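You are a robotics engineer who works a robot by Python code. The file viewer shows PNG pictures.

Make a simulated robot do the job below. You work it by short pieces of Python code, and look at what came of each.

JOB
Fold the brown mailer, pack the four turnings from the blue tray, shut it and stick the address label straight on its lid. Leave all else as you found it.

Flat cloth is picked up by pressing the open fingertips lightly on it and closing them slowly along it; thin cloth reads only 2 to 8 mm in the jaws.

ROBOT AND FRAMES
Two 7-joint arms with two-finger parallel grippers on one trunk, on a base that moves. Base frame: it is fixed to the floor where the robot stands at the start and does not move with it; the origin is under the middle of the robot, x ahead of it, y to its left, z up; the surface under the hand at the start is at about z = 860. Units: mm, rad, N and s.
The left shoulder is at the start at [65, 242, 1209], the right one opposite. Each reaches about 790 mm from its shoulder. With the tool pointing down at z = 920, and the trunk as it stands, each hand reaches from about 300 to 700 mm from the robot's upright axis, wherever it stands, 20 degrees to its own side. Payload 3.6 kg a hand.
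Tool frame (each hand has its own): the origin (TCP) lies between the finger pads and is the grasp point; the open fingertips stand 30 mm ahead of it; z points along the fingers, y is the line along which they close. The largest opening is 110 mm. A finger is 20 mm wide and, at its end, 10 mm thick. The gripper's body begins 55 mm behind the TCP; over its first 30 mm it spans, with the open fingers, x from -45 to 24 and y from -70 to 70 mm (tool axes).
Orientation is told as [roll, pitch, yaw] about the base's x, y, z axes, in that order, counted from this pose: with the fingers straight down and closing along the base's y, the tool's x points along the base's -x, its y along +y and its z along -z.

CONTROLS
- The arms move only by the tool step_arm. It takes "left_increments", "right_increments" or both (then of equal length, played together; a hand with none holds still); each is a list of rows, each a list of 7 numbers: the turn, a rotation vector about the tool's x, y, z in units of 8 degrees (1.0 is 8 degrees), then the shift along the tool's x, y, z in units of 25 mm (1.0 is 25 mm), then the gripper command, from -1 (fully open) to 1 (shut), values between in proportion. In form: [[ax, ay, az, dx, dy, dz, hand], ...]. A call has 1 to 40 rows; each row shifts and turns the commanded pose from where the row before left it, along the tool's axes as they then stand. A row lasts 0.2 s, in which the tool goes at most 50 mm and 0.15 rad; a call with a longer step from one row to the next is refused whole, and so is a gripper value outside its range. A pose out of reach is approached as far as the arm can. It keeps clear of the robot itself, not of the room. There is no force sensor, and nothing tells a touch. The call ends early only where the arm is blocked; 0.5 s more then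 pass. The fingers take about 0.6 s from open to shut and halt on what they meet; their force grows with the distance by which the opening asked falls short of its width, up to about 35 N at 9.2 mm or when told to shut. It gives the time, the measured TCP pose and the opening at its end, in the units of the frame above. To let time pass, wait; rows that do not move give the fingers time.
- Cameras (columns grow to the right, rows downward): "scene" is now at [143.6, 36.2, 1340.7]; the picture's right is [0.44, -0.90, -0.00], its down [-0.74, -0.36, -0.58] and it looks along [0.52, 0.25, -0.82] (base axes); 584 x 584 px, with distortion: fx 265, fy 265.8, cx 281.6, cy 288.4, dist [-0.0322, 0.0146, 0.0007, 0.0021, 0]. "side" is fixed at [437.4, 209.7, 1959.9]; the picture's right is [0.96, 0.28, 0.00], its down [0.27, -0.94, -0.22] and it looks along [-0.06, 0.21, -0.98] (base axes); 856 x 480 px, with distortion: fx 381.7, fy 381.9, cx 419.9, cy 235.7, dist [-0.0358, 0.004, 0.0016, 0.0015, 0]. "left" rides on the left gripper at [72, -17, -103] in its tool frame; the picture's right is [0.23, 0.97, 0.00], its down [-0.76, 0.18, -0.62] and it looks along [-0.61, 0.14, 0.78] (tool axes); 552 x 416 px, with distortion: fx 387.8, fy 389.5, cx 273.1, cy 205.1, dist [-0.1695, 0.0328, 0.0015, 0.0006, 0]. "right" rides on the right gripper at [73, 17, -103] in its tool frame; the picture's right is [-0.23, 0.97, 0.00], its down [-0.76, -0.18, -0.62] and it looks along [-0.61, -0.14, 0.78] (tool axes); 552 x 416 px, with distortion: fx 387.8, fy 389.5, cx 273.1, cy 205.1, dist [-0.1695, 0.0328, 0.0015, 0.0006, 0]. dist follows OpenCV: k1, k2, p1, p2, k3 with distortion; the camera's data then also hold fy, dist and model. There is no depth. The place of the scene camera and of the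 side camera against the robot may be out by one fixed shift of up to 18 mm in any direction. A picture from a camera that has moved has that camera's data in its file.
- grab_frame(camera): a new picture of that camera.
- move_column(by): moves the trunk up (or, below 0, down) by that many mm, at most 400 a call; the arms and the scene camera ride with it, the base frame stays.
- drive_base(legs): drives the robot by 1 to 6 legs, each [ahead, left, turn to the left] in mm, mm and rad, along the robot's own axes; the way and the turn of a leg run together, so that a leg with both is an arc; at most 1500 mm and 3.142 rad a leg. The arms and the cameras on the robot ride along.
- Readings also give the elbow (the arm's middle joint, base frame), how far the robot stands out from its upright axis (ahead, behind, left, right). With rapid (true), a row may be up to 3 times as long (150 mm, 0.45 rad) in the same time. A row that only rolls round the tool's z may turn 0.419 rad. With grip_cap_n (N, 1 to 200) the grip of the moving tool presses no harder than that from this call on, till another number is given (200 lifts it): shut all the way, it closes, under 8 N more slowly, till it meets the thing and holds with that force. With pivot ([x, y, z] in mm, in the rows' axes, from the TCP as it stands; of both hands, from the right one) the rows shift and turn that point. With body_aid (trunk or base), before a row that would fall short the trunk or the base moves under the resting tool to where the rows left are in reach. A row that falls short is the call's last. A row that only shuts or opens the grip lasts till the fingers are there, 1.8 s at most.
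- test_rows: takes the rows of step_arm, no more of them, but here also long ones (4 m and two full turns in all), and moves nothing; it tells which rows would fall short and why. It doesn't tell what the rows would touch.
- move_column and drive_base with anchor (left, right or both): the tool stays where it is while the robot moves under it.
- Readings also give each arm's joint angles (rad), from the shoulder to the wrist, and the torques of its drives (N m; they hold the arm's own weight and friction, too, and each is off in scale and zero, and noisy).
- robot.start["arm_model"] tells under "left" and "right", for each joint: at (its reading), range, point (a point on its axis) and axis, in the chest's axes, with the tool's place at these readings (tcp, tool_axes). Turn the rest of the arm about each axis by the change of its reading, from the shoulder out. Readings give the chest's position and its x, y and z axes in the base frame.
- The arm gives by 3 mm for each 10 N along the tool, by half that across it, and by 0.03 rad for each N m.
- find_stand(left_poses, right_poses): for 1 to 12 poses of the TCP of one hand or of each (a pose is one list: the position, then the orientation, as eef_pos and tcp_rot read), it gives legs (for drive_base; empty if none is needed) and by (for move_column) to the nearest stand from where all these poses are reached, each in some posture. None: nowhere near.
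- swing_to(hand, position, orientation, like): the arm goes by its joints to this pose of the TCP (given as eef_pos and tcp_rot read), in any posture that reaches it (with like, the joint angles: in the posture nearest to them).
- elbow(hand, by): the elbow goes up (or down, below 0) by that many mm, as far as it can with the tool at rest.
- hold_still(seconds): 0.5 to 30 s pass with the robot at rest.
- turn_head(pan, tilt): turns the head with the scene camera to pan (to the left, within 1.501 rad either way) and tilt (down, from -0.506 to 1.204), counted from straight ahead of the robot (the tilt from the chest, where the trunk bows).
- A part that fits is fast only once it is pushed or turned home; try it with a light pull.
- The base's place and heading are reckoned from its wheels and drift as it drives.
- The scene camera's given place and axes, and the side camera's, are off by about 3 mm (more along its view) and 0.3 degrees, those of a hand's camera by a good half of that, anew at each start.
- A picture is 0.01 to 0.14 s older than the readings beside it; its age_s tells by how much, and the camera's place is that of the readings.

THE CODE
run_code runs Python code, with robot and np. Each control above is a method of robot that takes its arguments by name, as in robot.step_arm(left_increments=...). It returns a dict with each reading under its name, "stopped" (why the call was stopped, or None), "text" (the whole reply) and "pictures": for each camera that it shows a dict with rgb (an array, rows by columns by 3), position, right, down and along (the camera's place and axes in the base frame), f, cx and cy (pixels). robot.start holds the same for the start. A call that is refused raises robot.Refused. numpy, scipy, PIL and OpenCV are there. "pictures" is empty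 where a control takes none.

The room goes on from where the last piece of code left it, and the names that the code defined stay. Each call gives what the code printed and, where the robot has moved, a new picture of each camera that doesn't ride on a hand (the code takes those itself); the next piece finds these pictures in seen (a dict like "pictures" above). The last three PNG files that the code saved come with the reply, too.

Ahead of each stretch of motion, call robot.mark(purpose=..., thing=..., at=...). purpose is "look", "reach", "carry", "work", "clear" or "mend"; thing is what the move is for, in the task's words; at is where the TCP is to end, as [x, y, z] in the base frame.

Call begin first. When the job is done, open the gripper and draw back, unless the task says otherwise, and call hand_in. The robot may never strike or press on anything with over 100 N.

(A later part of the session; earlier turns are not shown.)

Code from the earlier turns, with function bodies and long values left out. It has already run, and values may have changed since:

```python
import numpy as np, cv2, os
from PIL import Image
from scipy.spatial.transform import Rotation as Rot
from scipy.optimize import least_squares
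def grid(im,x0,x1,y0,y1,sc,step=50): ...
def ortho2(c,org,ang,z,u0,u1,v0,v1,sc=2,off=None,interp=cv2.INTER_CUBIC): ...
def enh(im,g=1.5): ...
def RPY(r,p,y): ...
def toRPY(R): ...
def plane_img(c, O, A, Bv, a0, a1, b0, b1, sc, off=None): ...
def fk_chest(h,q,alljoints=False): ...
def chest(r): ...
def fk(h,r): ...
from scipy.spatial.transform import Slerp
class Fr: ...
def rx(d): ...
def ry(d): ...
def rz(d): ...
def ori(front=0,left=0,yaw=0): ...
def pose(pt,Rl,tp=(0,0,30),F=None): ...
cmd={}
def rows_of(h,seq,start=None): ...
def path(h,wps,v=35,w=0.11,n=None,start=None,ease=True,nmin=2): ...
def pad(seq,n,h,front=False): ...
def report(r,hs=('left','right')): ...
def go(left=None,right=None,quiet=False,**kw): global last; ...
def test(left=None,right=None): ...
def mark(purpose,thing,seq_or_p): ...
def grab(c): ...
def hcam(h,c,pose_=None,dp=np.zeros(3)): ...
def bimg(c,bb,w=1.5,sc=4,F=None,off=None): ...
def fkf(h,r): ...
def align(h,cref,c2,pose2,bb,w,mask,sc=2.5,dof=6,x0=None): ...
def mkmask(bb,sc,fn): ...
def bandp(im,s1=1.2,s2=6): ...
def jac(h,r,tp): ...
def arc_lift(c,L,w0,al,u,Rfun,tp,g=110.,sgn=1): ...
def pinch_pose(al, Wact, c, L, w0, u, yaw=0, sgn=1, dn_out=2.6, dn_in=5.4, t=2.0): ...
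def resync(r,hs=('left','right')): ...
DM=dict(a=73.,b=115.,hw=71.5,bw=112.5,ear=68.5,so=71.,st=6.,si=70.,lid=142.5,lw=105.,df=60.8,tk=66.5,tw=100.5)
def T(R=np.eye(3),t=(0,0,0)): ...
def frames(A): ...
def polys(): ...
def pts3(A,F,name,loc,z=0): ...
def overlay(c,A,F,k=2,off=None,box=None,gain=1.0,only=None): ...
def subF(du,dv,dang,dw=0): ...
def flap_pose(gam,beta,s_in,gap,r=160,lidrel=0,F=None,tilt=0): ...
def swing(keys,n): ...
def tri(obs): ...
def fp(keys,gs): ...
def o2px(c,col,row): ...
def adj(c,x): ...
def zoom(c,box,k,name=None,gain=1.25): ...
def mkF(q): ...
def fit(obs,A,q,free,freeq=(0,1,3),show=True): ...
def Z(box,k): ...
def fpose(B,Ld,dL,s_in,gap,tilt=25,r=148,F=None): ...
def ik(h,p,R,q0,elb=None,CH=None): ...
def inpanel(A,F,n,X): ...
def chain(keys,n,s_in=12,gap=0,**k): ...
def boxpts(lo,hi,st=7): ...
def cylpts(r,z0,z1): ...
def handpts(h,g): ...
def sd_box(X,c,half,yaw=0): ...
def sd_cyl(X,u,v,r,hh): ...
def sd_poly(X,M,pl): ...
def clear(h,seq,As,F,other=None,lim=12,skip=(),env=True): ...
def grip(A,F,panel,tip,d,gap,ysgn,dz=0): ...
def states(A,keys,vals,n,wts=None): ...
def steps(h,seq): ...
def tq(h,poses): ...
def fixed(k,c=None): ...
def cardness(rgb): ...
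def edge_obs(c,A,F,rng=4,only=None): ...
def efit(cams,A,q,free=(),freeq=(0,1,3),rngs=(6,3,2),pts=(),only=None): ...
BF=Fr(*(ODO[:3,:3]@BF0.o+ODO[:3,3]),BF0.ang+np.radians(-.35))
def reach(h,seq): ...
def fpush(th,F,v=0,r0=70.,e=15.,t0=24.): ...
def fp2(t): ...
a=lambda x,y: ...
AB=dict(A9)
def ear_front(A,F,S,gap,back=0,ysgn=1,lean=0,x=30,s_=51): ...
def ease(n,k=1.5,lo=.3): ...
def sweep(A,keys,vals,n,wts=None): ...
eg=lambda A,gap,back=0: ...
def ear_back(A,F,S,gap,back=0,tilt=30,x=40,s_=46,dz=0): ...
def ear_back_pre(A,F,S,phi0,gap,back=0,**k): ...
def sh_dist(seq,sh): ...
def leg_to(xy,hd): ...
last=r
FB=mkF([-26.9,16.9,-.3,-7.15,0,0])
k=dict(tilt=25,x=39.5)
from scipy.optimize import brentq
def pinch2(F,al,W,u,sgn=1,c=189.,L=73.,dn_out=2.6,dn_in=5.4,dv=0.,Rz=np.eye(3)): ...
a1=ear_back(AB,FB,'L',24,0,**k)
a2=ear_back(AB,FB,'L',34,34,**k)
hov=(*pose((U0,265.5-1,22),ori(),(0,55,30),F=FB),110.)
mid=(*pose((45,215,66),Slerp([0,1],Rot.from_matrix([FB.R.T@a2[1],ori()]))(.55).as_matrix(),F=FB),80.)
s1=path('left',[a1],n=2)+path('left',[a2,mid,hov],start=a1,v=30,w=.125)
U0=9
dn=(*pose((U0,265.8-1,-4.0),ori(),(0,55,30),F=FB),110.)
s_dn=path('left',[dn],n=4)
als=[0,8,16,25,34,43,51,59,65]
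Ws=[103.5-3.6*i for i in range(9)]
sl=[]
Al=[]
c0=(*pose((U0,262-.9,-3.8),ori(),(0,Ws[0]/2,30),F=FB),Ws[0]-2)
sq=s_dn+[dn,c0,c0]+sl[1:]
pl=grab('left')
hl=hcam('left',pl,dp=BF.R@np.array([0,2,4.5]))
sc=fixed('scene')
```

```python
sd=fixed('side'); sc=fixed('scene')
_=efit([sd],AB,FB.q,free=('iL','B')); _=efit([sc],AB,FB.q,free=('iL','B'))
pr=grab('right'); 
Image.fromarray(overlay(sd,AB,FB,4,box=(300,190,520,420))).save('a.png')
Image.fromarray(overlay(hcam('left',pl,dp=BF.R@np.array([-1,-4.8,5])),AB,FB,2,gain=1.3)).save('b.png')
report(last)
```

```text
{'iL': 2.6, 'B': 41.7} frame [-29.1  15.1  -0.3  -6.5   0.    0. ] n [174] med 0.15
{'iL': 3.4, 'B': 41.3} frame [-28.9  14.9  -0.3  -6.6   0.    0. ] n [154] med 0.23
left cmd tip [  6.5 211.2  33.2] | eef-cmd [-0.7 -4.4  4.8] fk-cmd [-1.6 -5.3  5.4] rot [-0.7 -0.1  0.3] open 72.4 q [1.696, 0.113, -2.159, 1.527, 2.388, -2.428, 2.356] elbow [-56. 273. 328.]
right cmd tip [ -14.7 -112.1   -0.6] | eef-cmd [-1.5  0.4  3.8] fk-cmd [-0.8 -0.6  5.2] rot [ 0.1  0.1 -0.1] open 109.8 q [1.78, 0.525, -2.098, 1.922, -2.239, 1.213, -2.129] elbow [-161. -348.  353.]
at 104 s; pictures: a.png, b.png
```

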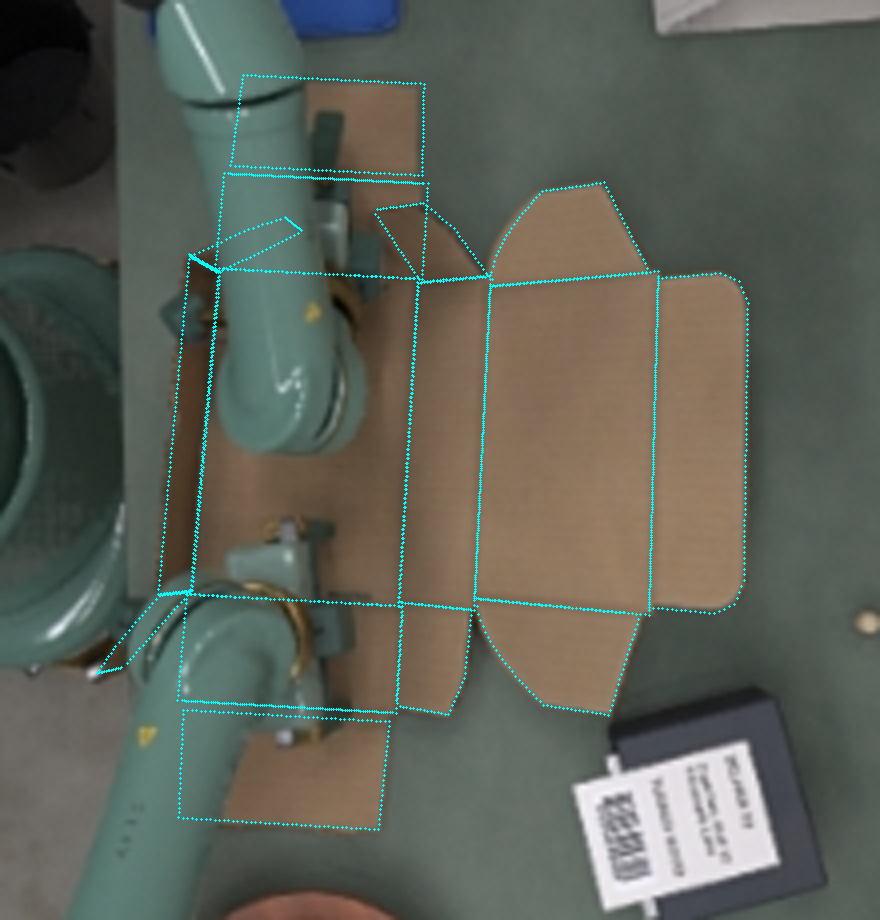

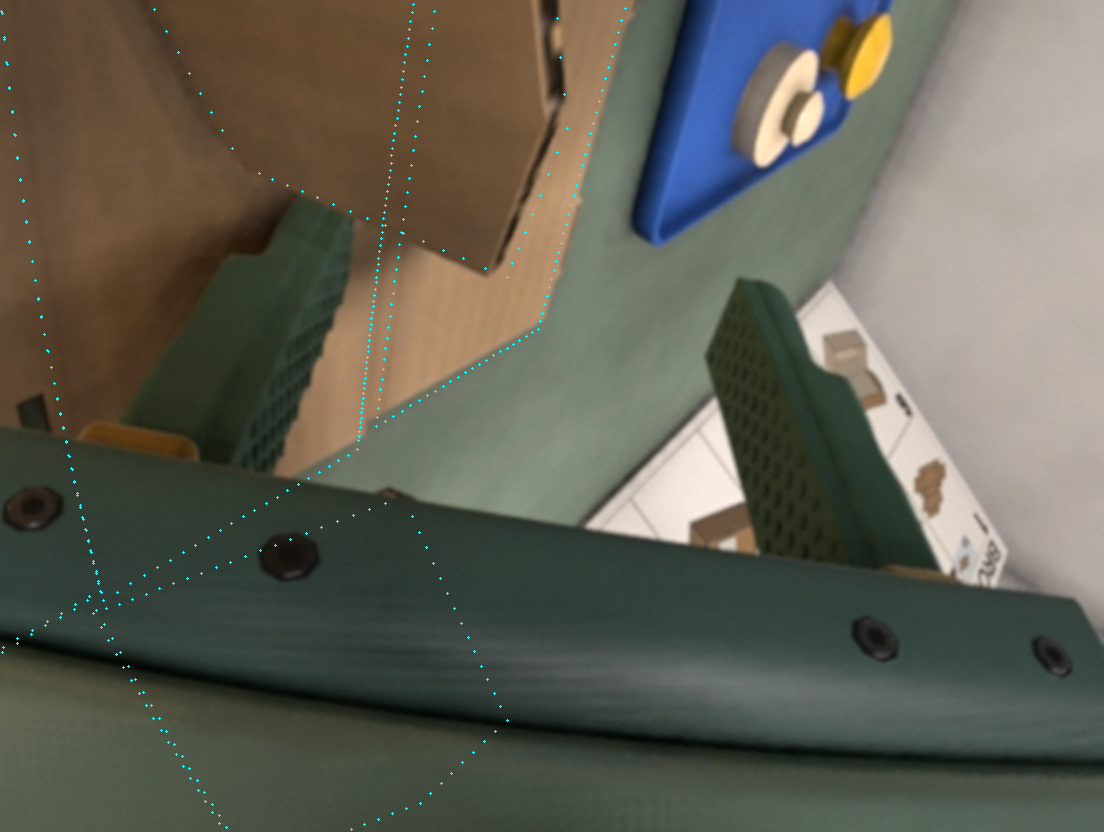

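```python
FB=mkF([-29,15,-.3,-6.55,0,0]); AB['B']=41.5
def onpin(F,u,v,w,rho,W,sgn=1):
    "hand leaning inwards by rho; lowest point of the inner fingertip at (u,v,w)"
    return (*pose((u,v,w+3),ori(left=-sgn*rho),(0,-sgn*(W/2+7),27),F=F),float(W))
p,R,g=cmd['left']; print(FB.l(p+R@[0,-g/2-7,27]))
U0=10
wp=[(p+np.array([0,0,8.]),R,g),onpin(FB,U0,158,9,32,92),(*pose((U0,266-1,7),ori(left=1.0),(0,55,30),F=FB),110.)]
s1=path('left',wp[:1],n=2)+path('left',wp[1:],start=wp[0],v=30,w=.125)
print(len(s1),steps('left',s1)); clear('left',s1,AB,FB,('right',cmd['right']),lim=10)
mark('mend','left inner wall of the mailer',s1)
r=go(left=s1)
pl=grab('left'); hl=hcam('left',pl,dp=BF.R@np.array([0,1,0]))
Image.fromarray(overlay(hl,AB,FB,2,gain=1.3)).save('a.png')
```

```text
[ 12.64 170.85   0.4 ]
12 (np.float64(0.111), np.float64(7.7))
left clear: {'f-/sL': (-0.2, 0), 'f-/table': (-0.1, 0), 'f+/iL': (5.7, 11), 'f+/table': (6.5, 11)}
t 106.7 rows 12
left cmd tip [  4.9 222.5   7.7] | eef-cmd [0.5 2.4 2. ] fk-cmd [-0.6  2.1  1.7] rot [ 0.3 -0.1 -0. ] open 109.9 q [1.299, 0.829, -1.442, 1.906, 1.824, -1.796, 1.634] elbow [-129.  482.  257.]
at 107 s; pictures: scene, side, a.png
```

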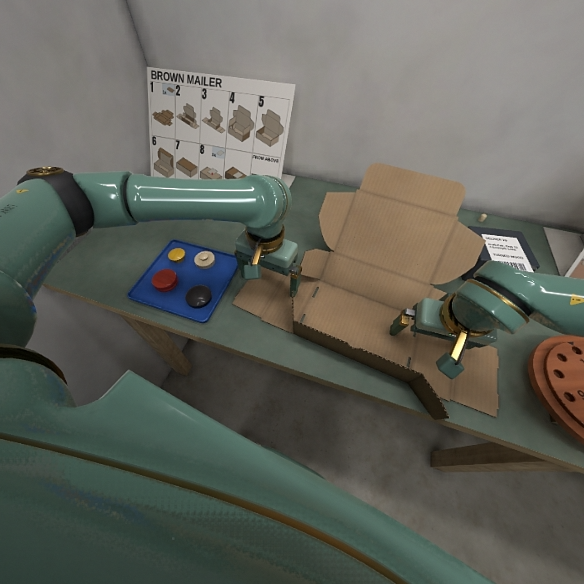

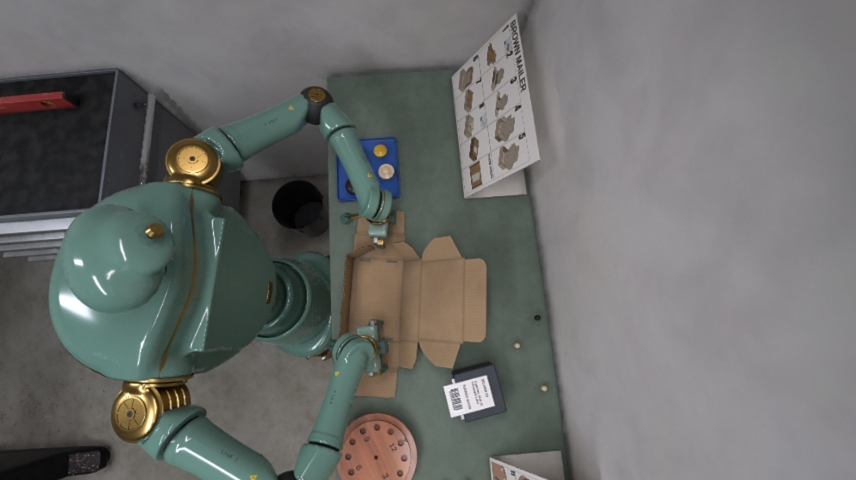

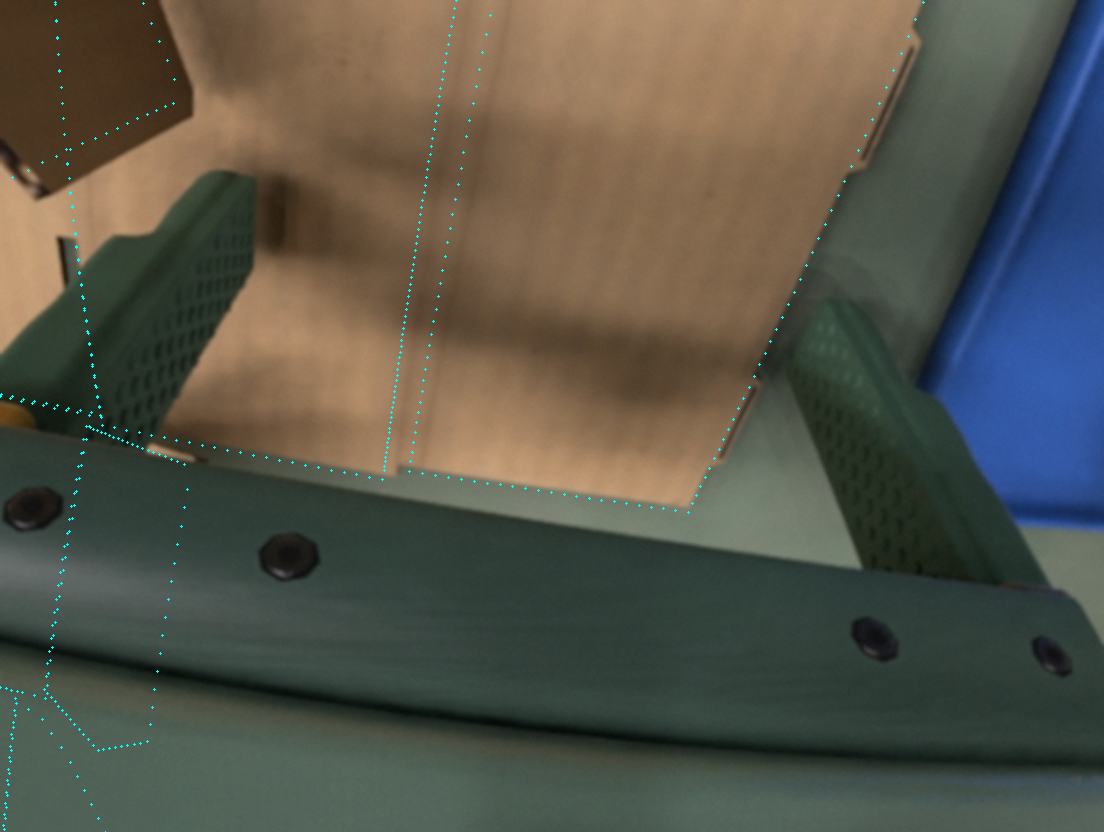

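```python
zoom(pl,(0,60,280,280),4,'a.png',gain=1.4); zoom(pl,(280,0,520,280),4,'b.png',gain=1.4)
hl=hcam('left',pl,dp=BF.R@np.array([0,2.2,1.8]))
im=bimg(hl,(-60,90,95,285),w=2,sc=6,F=FB); Image.fromarray(grid(np.clip(im*1.3,0,255).astype(np.uint8),-60,90,95,285,6,step=10)).save('c.png')
```

```text
at 107 s; pictures: a.png, b.png, c.png
```

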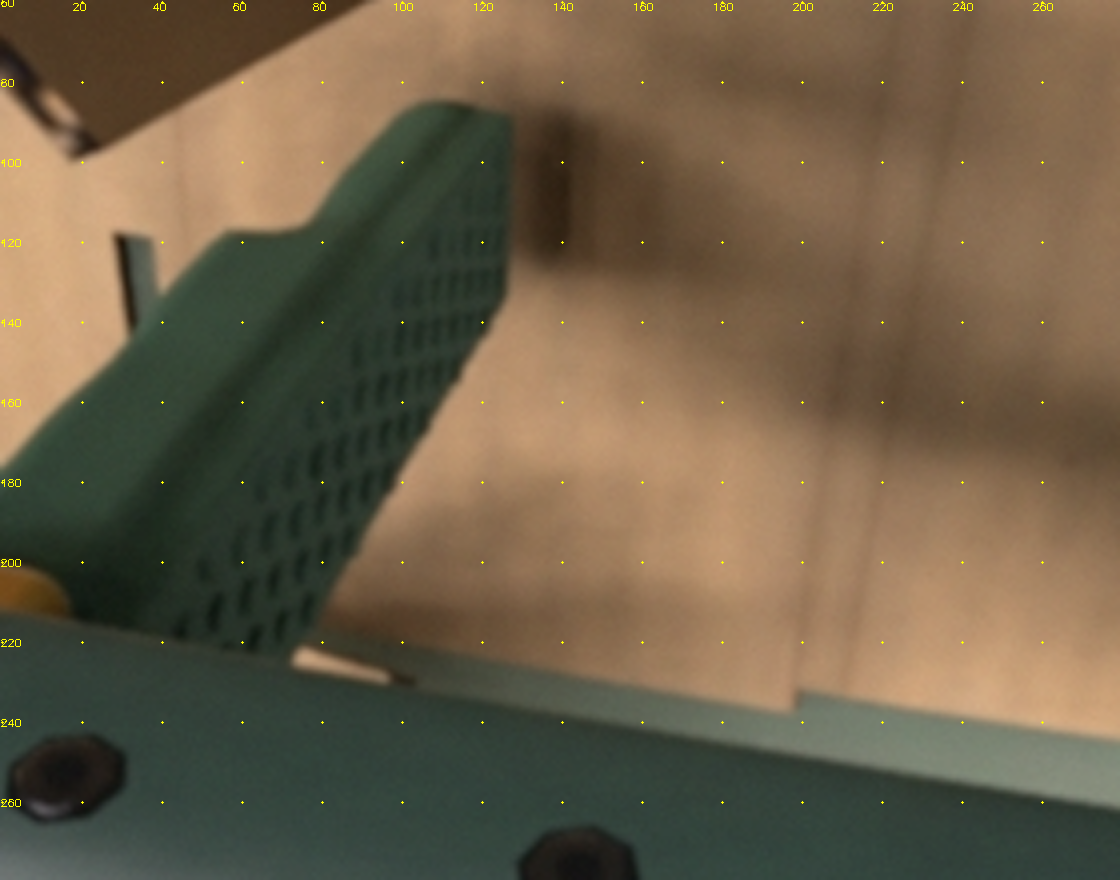

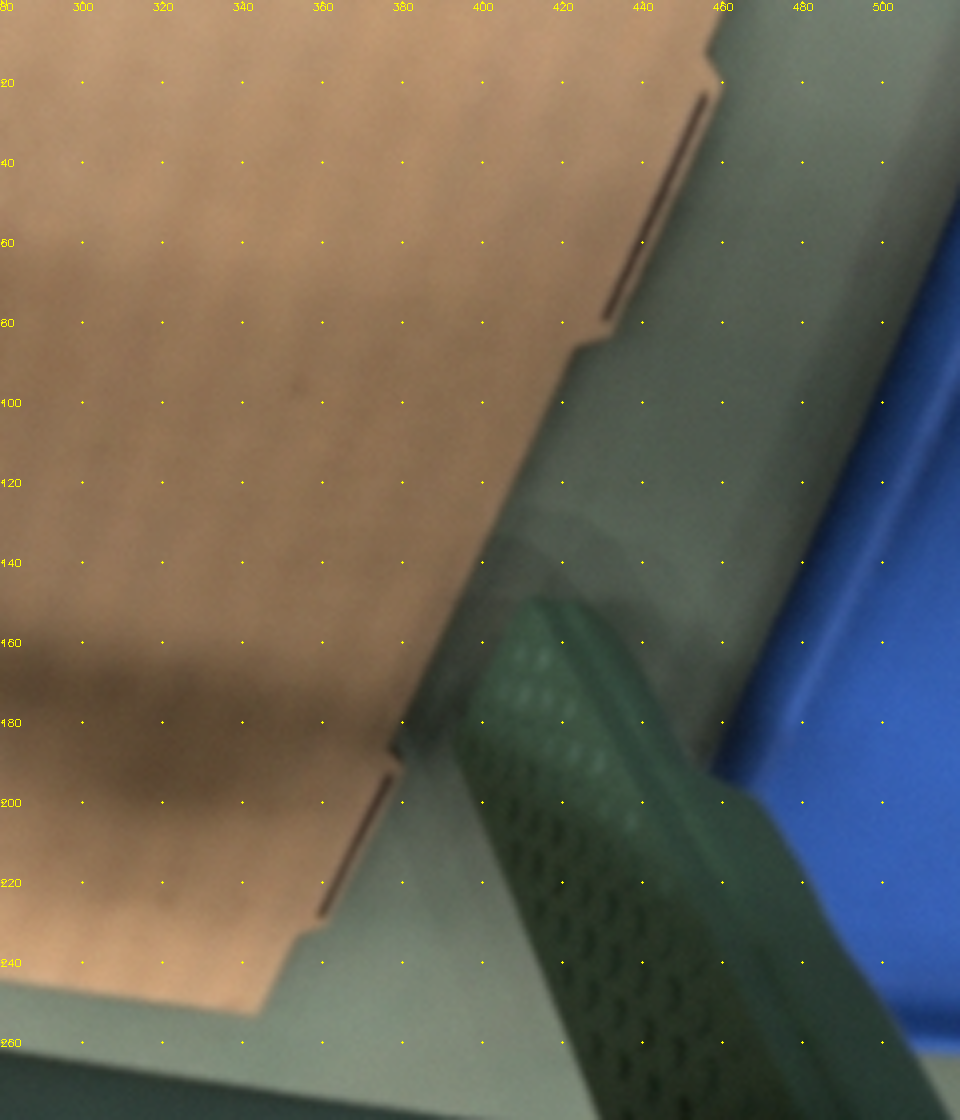

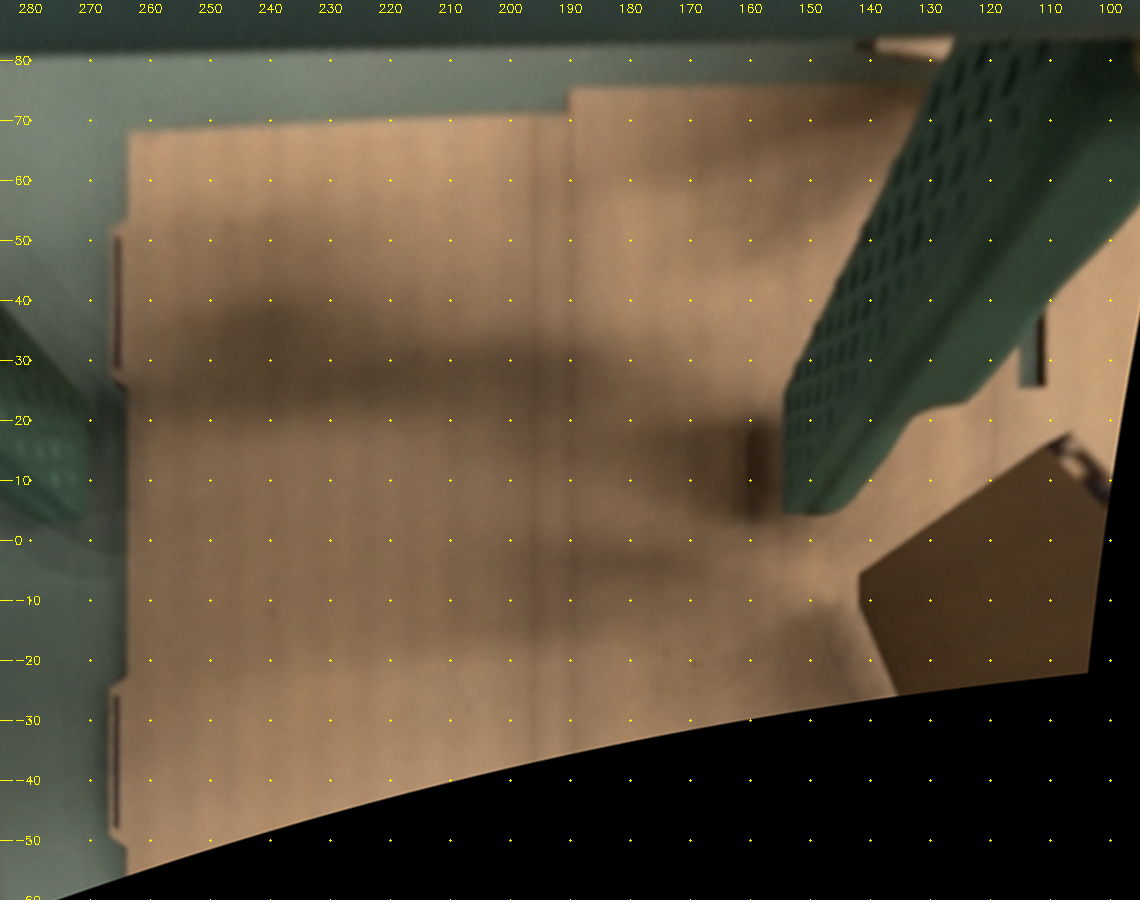

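```python
DM.update(b=116.3,so=70.5,si=68.2,bw=113.3)
dn=(*pose((U0,264.5,-5.0),ori(left=.8),(0,55,30),F=FB),110.)
sq=path('left',[dn],n=3)+[(dn[0],dn[1],92.)]*2
mark('work','left inner wall of the mailer',sq)
r=go(left=sq,grip_cap_n=13)
pl=grab('left'); zoom(pl,(280,0,520,280),4,'b.png',gain=1.4);
```

```text
t 113.1 rows 5
left cmd tip [  4.8 222.   -4.5] | eef-cmd [-0.6  3.2  6.2] fk-cmd [-0.7  2.8  4.7] rot [-0.3 -0.3  0.5] open 101.1 q [1.278, 0.827, -1.442, 1.892, 1.798, -1.772, 1.62] elbow [-132.  480.  254.]
at 114 s; pictures: scene, side, b.png
```

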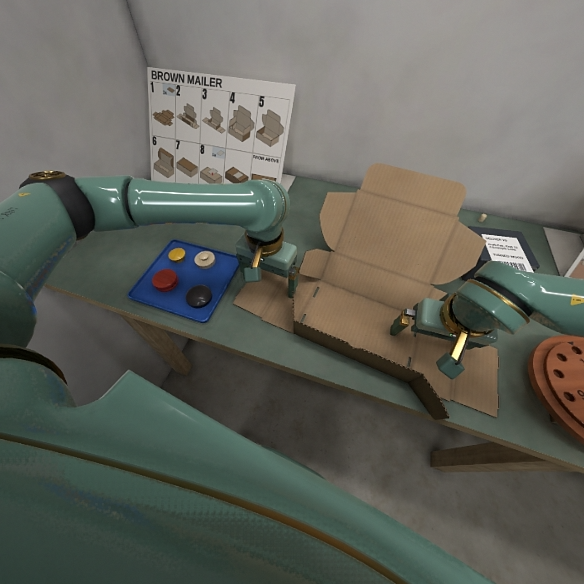

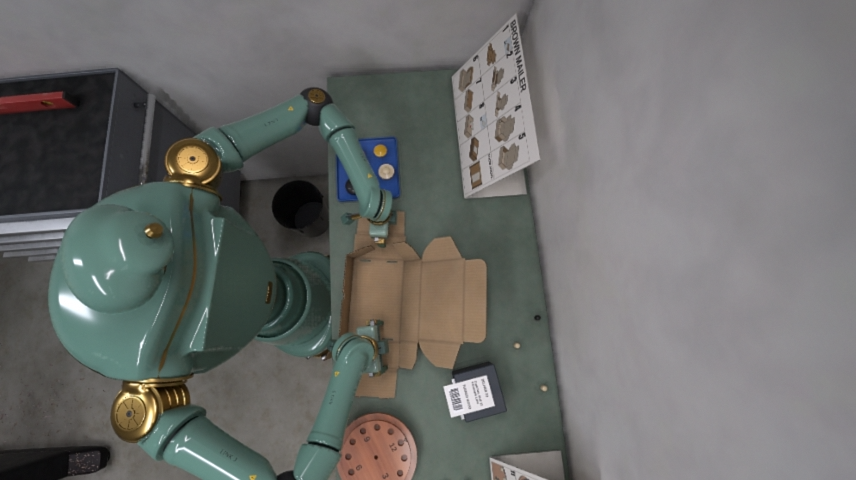

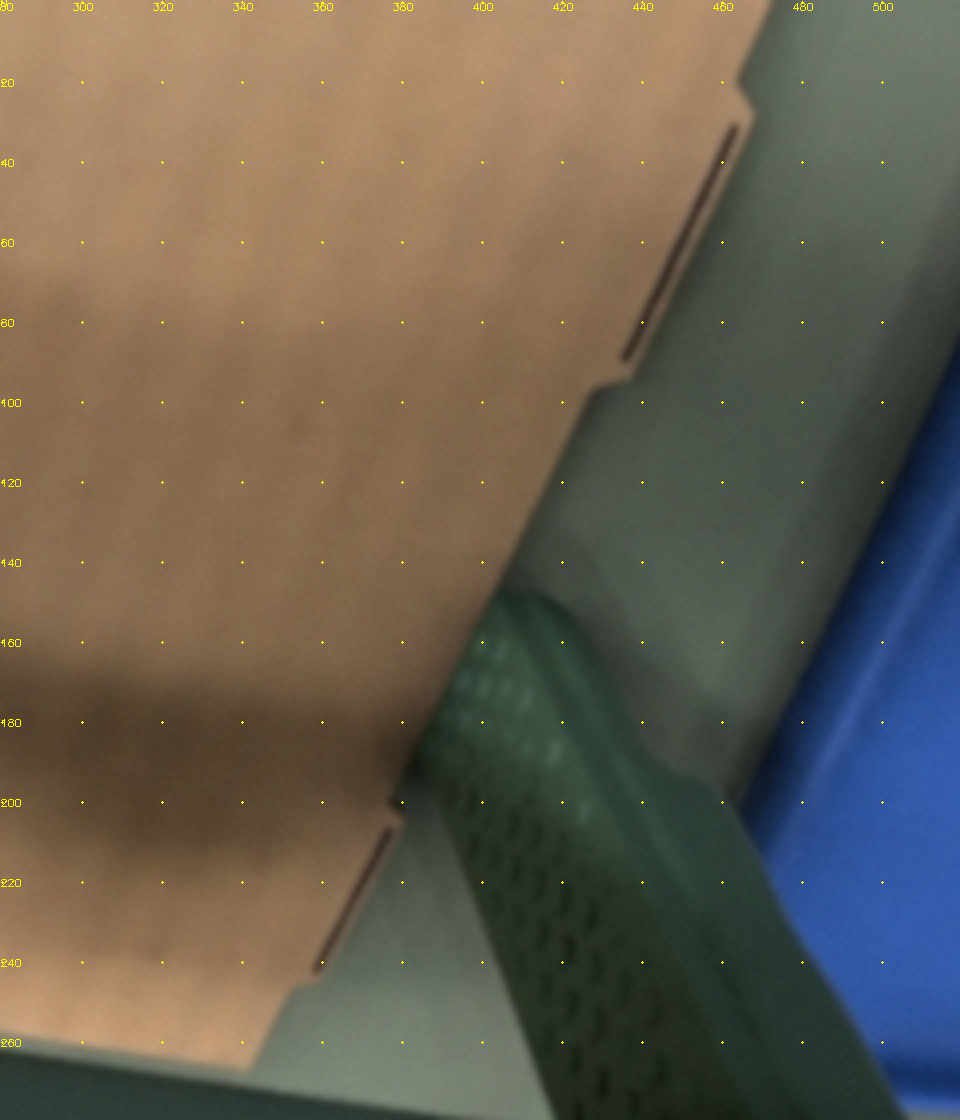

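```python
def pinch3(F,al,u,vpin,c,L,sgn=1,dn_out=3.5,w_in=-3.7):
    a=np.radians(al); E=np.array([c+L*np.cos(a),L*np.sin(a)-dn_out])
    def f(x):
        r,W=x; C=np.array([vpin-3*r,w_in+3]); return C+(W+7)*np.array([np.cos(r),np.sin(r)])+3*np.array([np.sin(r),-np.cos(r)])-E
    r,W=least_squares(f,[a*.7,100]).x
    return pose((u,sgn*E[0],E[1]),ori(left=-sgn*np.degrees(r)),(0,sgn*W/2,30),F=F),np.degrees(r),W
als=[1.5,4,8,13,19,26,34,42,50,58,65,70,72]; sl=[]; Al=[]; slc=[]
for al in als:
    (p,R),rho,W=pinch3(FB,al,U0,152.,190.8,69.3); sl.append((p,R,70.)); slc.append((p,R,W)); Al.append(dict(AB,mL=al/2,iL=al/2)); print(al,round(rho,1),round(W,1),end=' | ')
print(steps('left',sl)); clear('left',slc,Al,FB,('right',cmd['right']),lim=20,skip=('table',))
mark('work','left inner wall of the mailer',sl)
r=go(left=sl[:5])
pl=grab('left'); Image.fromarray(overlay(hcam('left',pl,dp=BF.R@np.array([0,0,4.5])),Al[4],FB,2,gain=1.3)).save('a.png')
```

```text
1.5 1.1 101.1 | 4 2.7 101.0 | 8 5.2 100.9 | 13 8.4 100.5 | 19 12.3 99.8 | 26 16.8 98.6 | 34 21.9 96.8 | 42 27.1 94.5 | 50 32.3 91.7 | 58 37.6 88.5 | 65 42.3 85.4 | 70 45.8 82.9 | 72 47.1 81.9 | (np.float64(0.092), np.float64(6.6))
left clear: {'f-/sL': (-0.9, 5), 'f+/iL': (-0.0, 4), 'f-/base': (12.4, 12), 'f-/eFL': (13.0, 10), 'body/eFL': (19.1, 3), 'cam/F': (19.4, 12), 'f+/tray': (19.6, 0)}
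t 115.8 rows 5
left cmd tip [  4.6 220.1   8.2] | eef-cmd [-0.7  3.1  5.4] fk-cmd [-0.7  3.3  3.9] rot [-0.5 -0.6  0.5] open 98.7 q [1.408, 0.698, -1.587, 1.876, 1.876, -2.005, 1.876] elbow [-101.  448.  274.]
at 116 s; pictures: scene, side, a.png
```

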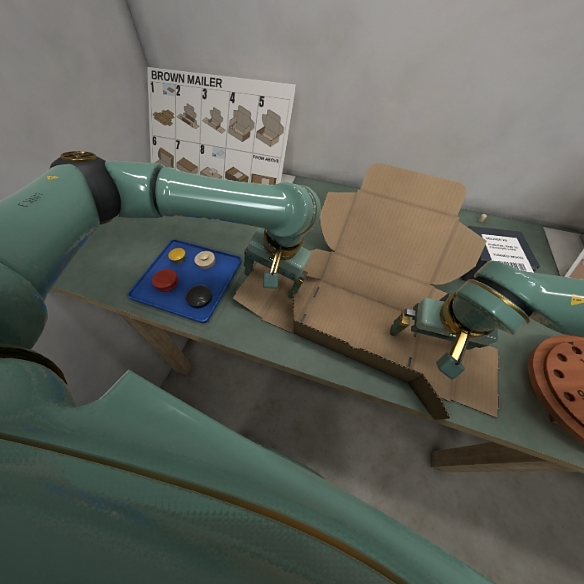

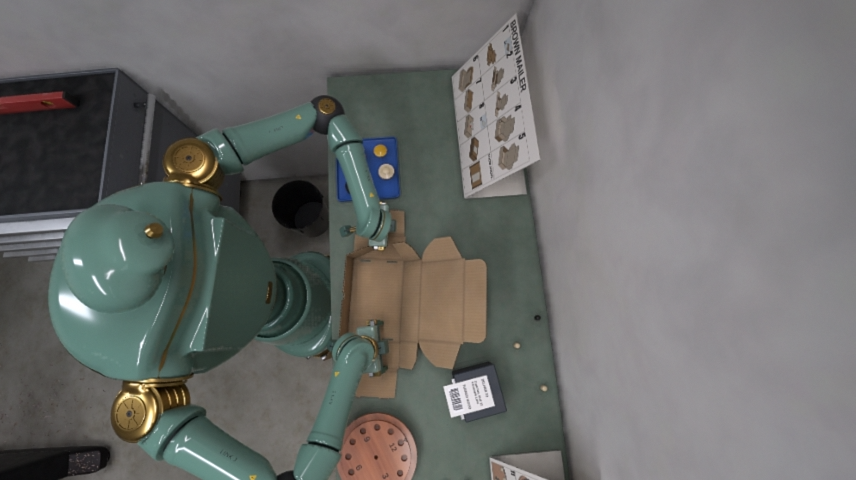

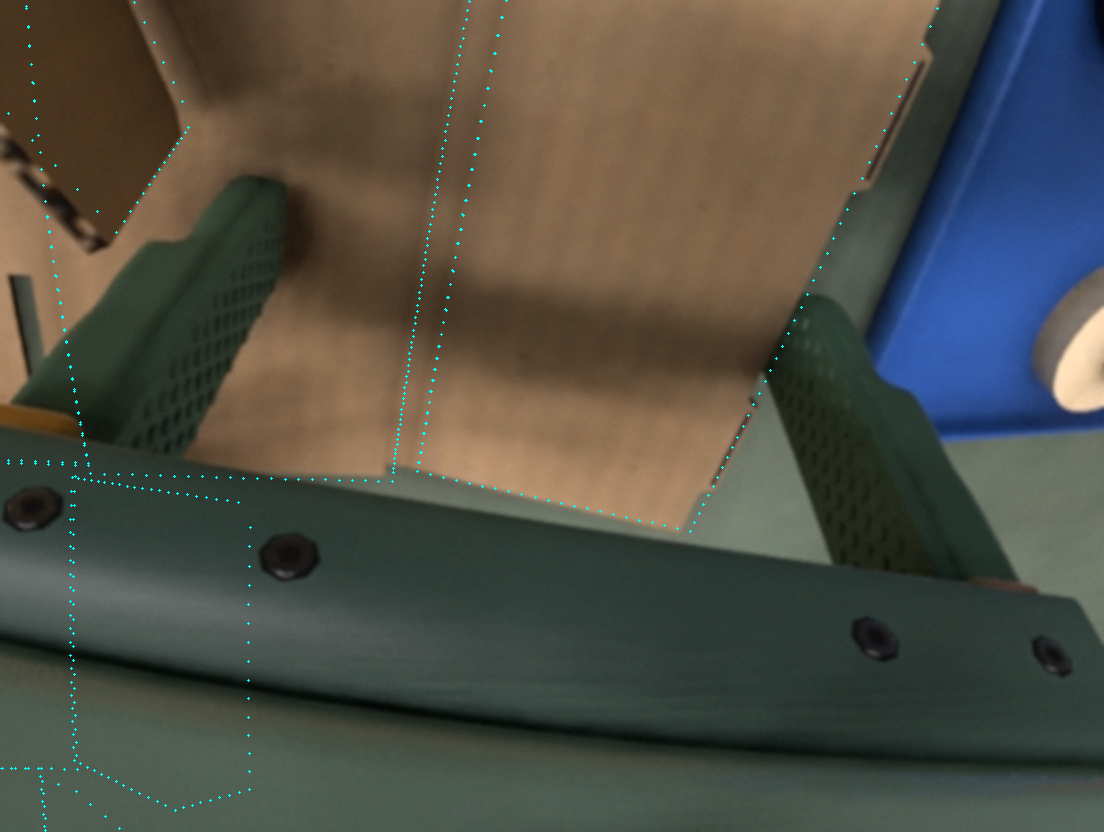

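```python
als=[25,33,41,49,57,64,71,77,80]; sl=[]; Al=[]; slc=[]
for al in als:
    (p,R),rho,W=pinch3(FB,al,U0,152.,190.8,69.3); sl.append((p,R,70.)); slc.append((p,R,W)); Al.append(dict(AB,mL=al/2,iL=al/2)); print(al,round(rho,1),round(W,1),end=' | ')
print(steps('left',sl)); clear('left',slc,Al,FB,('right',cmd['right']),lim=20,skip=('table',))
r=go(left=sl)
pl=grab('left'); Image.fromarray(overlay(hcam('left',pl,dp=BF.R@np.array([0,-1,4.5])),Al[-1],FB,2,gain=1.3)).save('a.png')
sc=fixed('scene'); Image.fromarray(overlay(sc,Al[-1],FB,3,box=(200,100,530,440))).save('b.png')
```

```text
25 16.1 98.8 | 33 21.3 97.0 | 41 26.5 94.8 | 49 31.7 92.1 | 57 37.0 89.0 | 64 41.7 85.9 | 71 46.4 82.4 | 77 50.6 79.2 | 80 52.7 77.5 | (np.float64(0.092), np.float64(6.6))
left clear: {'f-/sL': (-1.0, 0), 'f+/iL': (-0.1, 8), 'f-/base': (9.8, 8), 'cam/F': (11.1, 8), 'f-/eFL': (13.0, 5), 'body/eFL': (19.8, 0)}
t 120.4 rows 9
left cmd tip [  1.4 192.   33.6] | eef-cmd [0.3 1.9 3.1] fk-cmd [0.4 1.6 3.4] rot [ 0.3 -0.4  0.4] open 72.0 q [1.696, 0.065, -2.162, 1.487, 2.429, -2.44, 2.377] elbow [-55. 260. 327.]
at 120 s; pictures: scene, side, a.png, b.png
```

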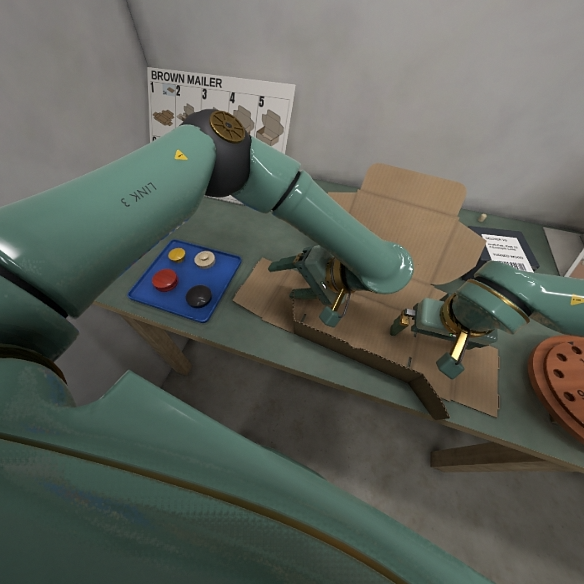

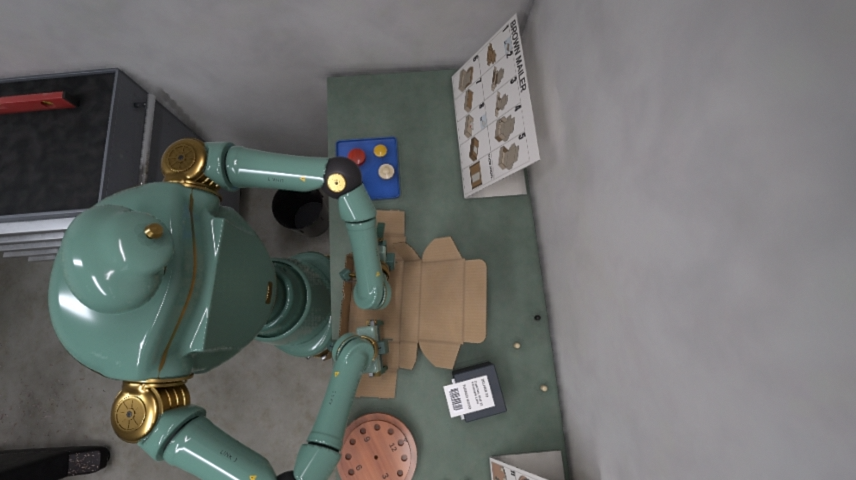

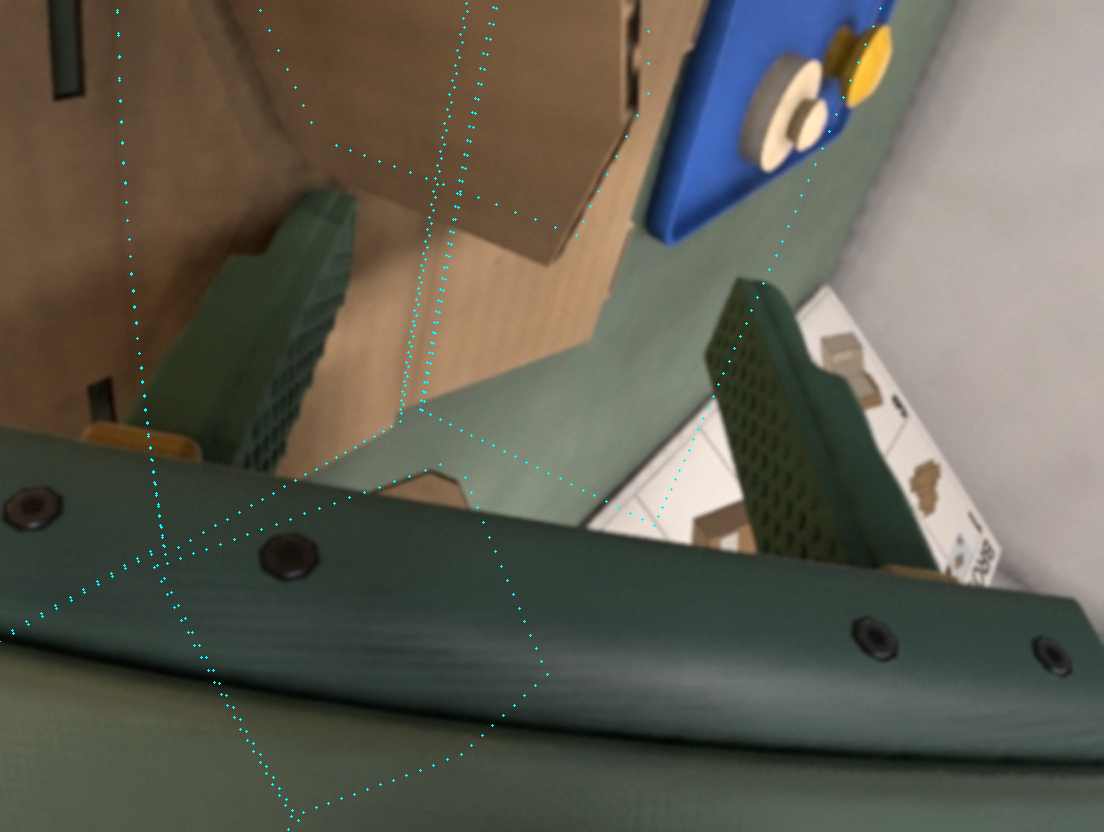

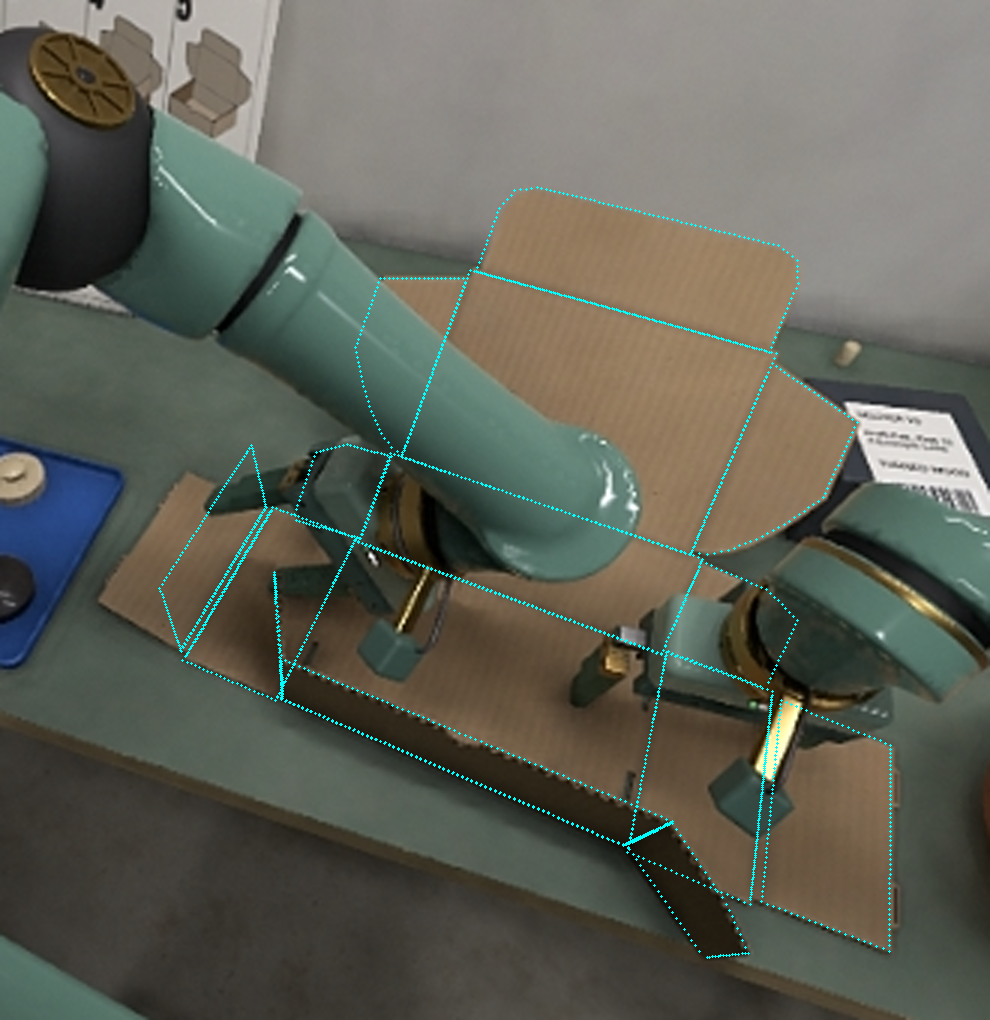

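```python
sd=fixed('side'); sc=fixed('scene')
A=dict(AB,mL=7,iL=7,F=86.)
A1,F1_=efit([sd,sc],A,FB.q,free=('iL','B','F','eFR','eBL'))
hl=hcam('left',pl,dp=BF.R@np.array([0,0,3]))
obs=[(hl,'iL',(68,68.2),(589/2,341/2)),(hl,'eFL',(-53.5,68.5),(547/2,264/2)),(hl,'eFL',(-66,44),(624/2,118/2))]
A2,_=fit(obs,A1,F1_.q,['iL','eFL','F'],freeq=())
Image.fromarray(overlay(hl,A2,F1_,2,gain=1.3)).save('a.png')
Image.fromarray(overlay(sc,A2,F1_,4,box=(220,230,520,430),gain=1.4)).save('b.png')
Image.fromarray(overlay(sd,A2,F1_,5,box=(310,190,500,410),gain=1.2)).save('c.png')
```

```text
{'iL': 8.0, 'B': 41.5, 'F': 82.8, 'eFR': -39.0, 'eBL': 51.7} frame [-29.2  13.7  -0.3  -6.7   0.    0. ] n [171, 150] med 0.24
{'iL': 2.2, 'eFL': 64.1, 'F': 84.4} frame [-29.2  13.7  -0.3  -6.7   0.    0. ] res [1.6 1.5 5.5]
at 120 s; pictures: a.png, b.png, c.png
```

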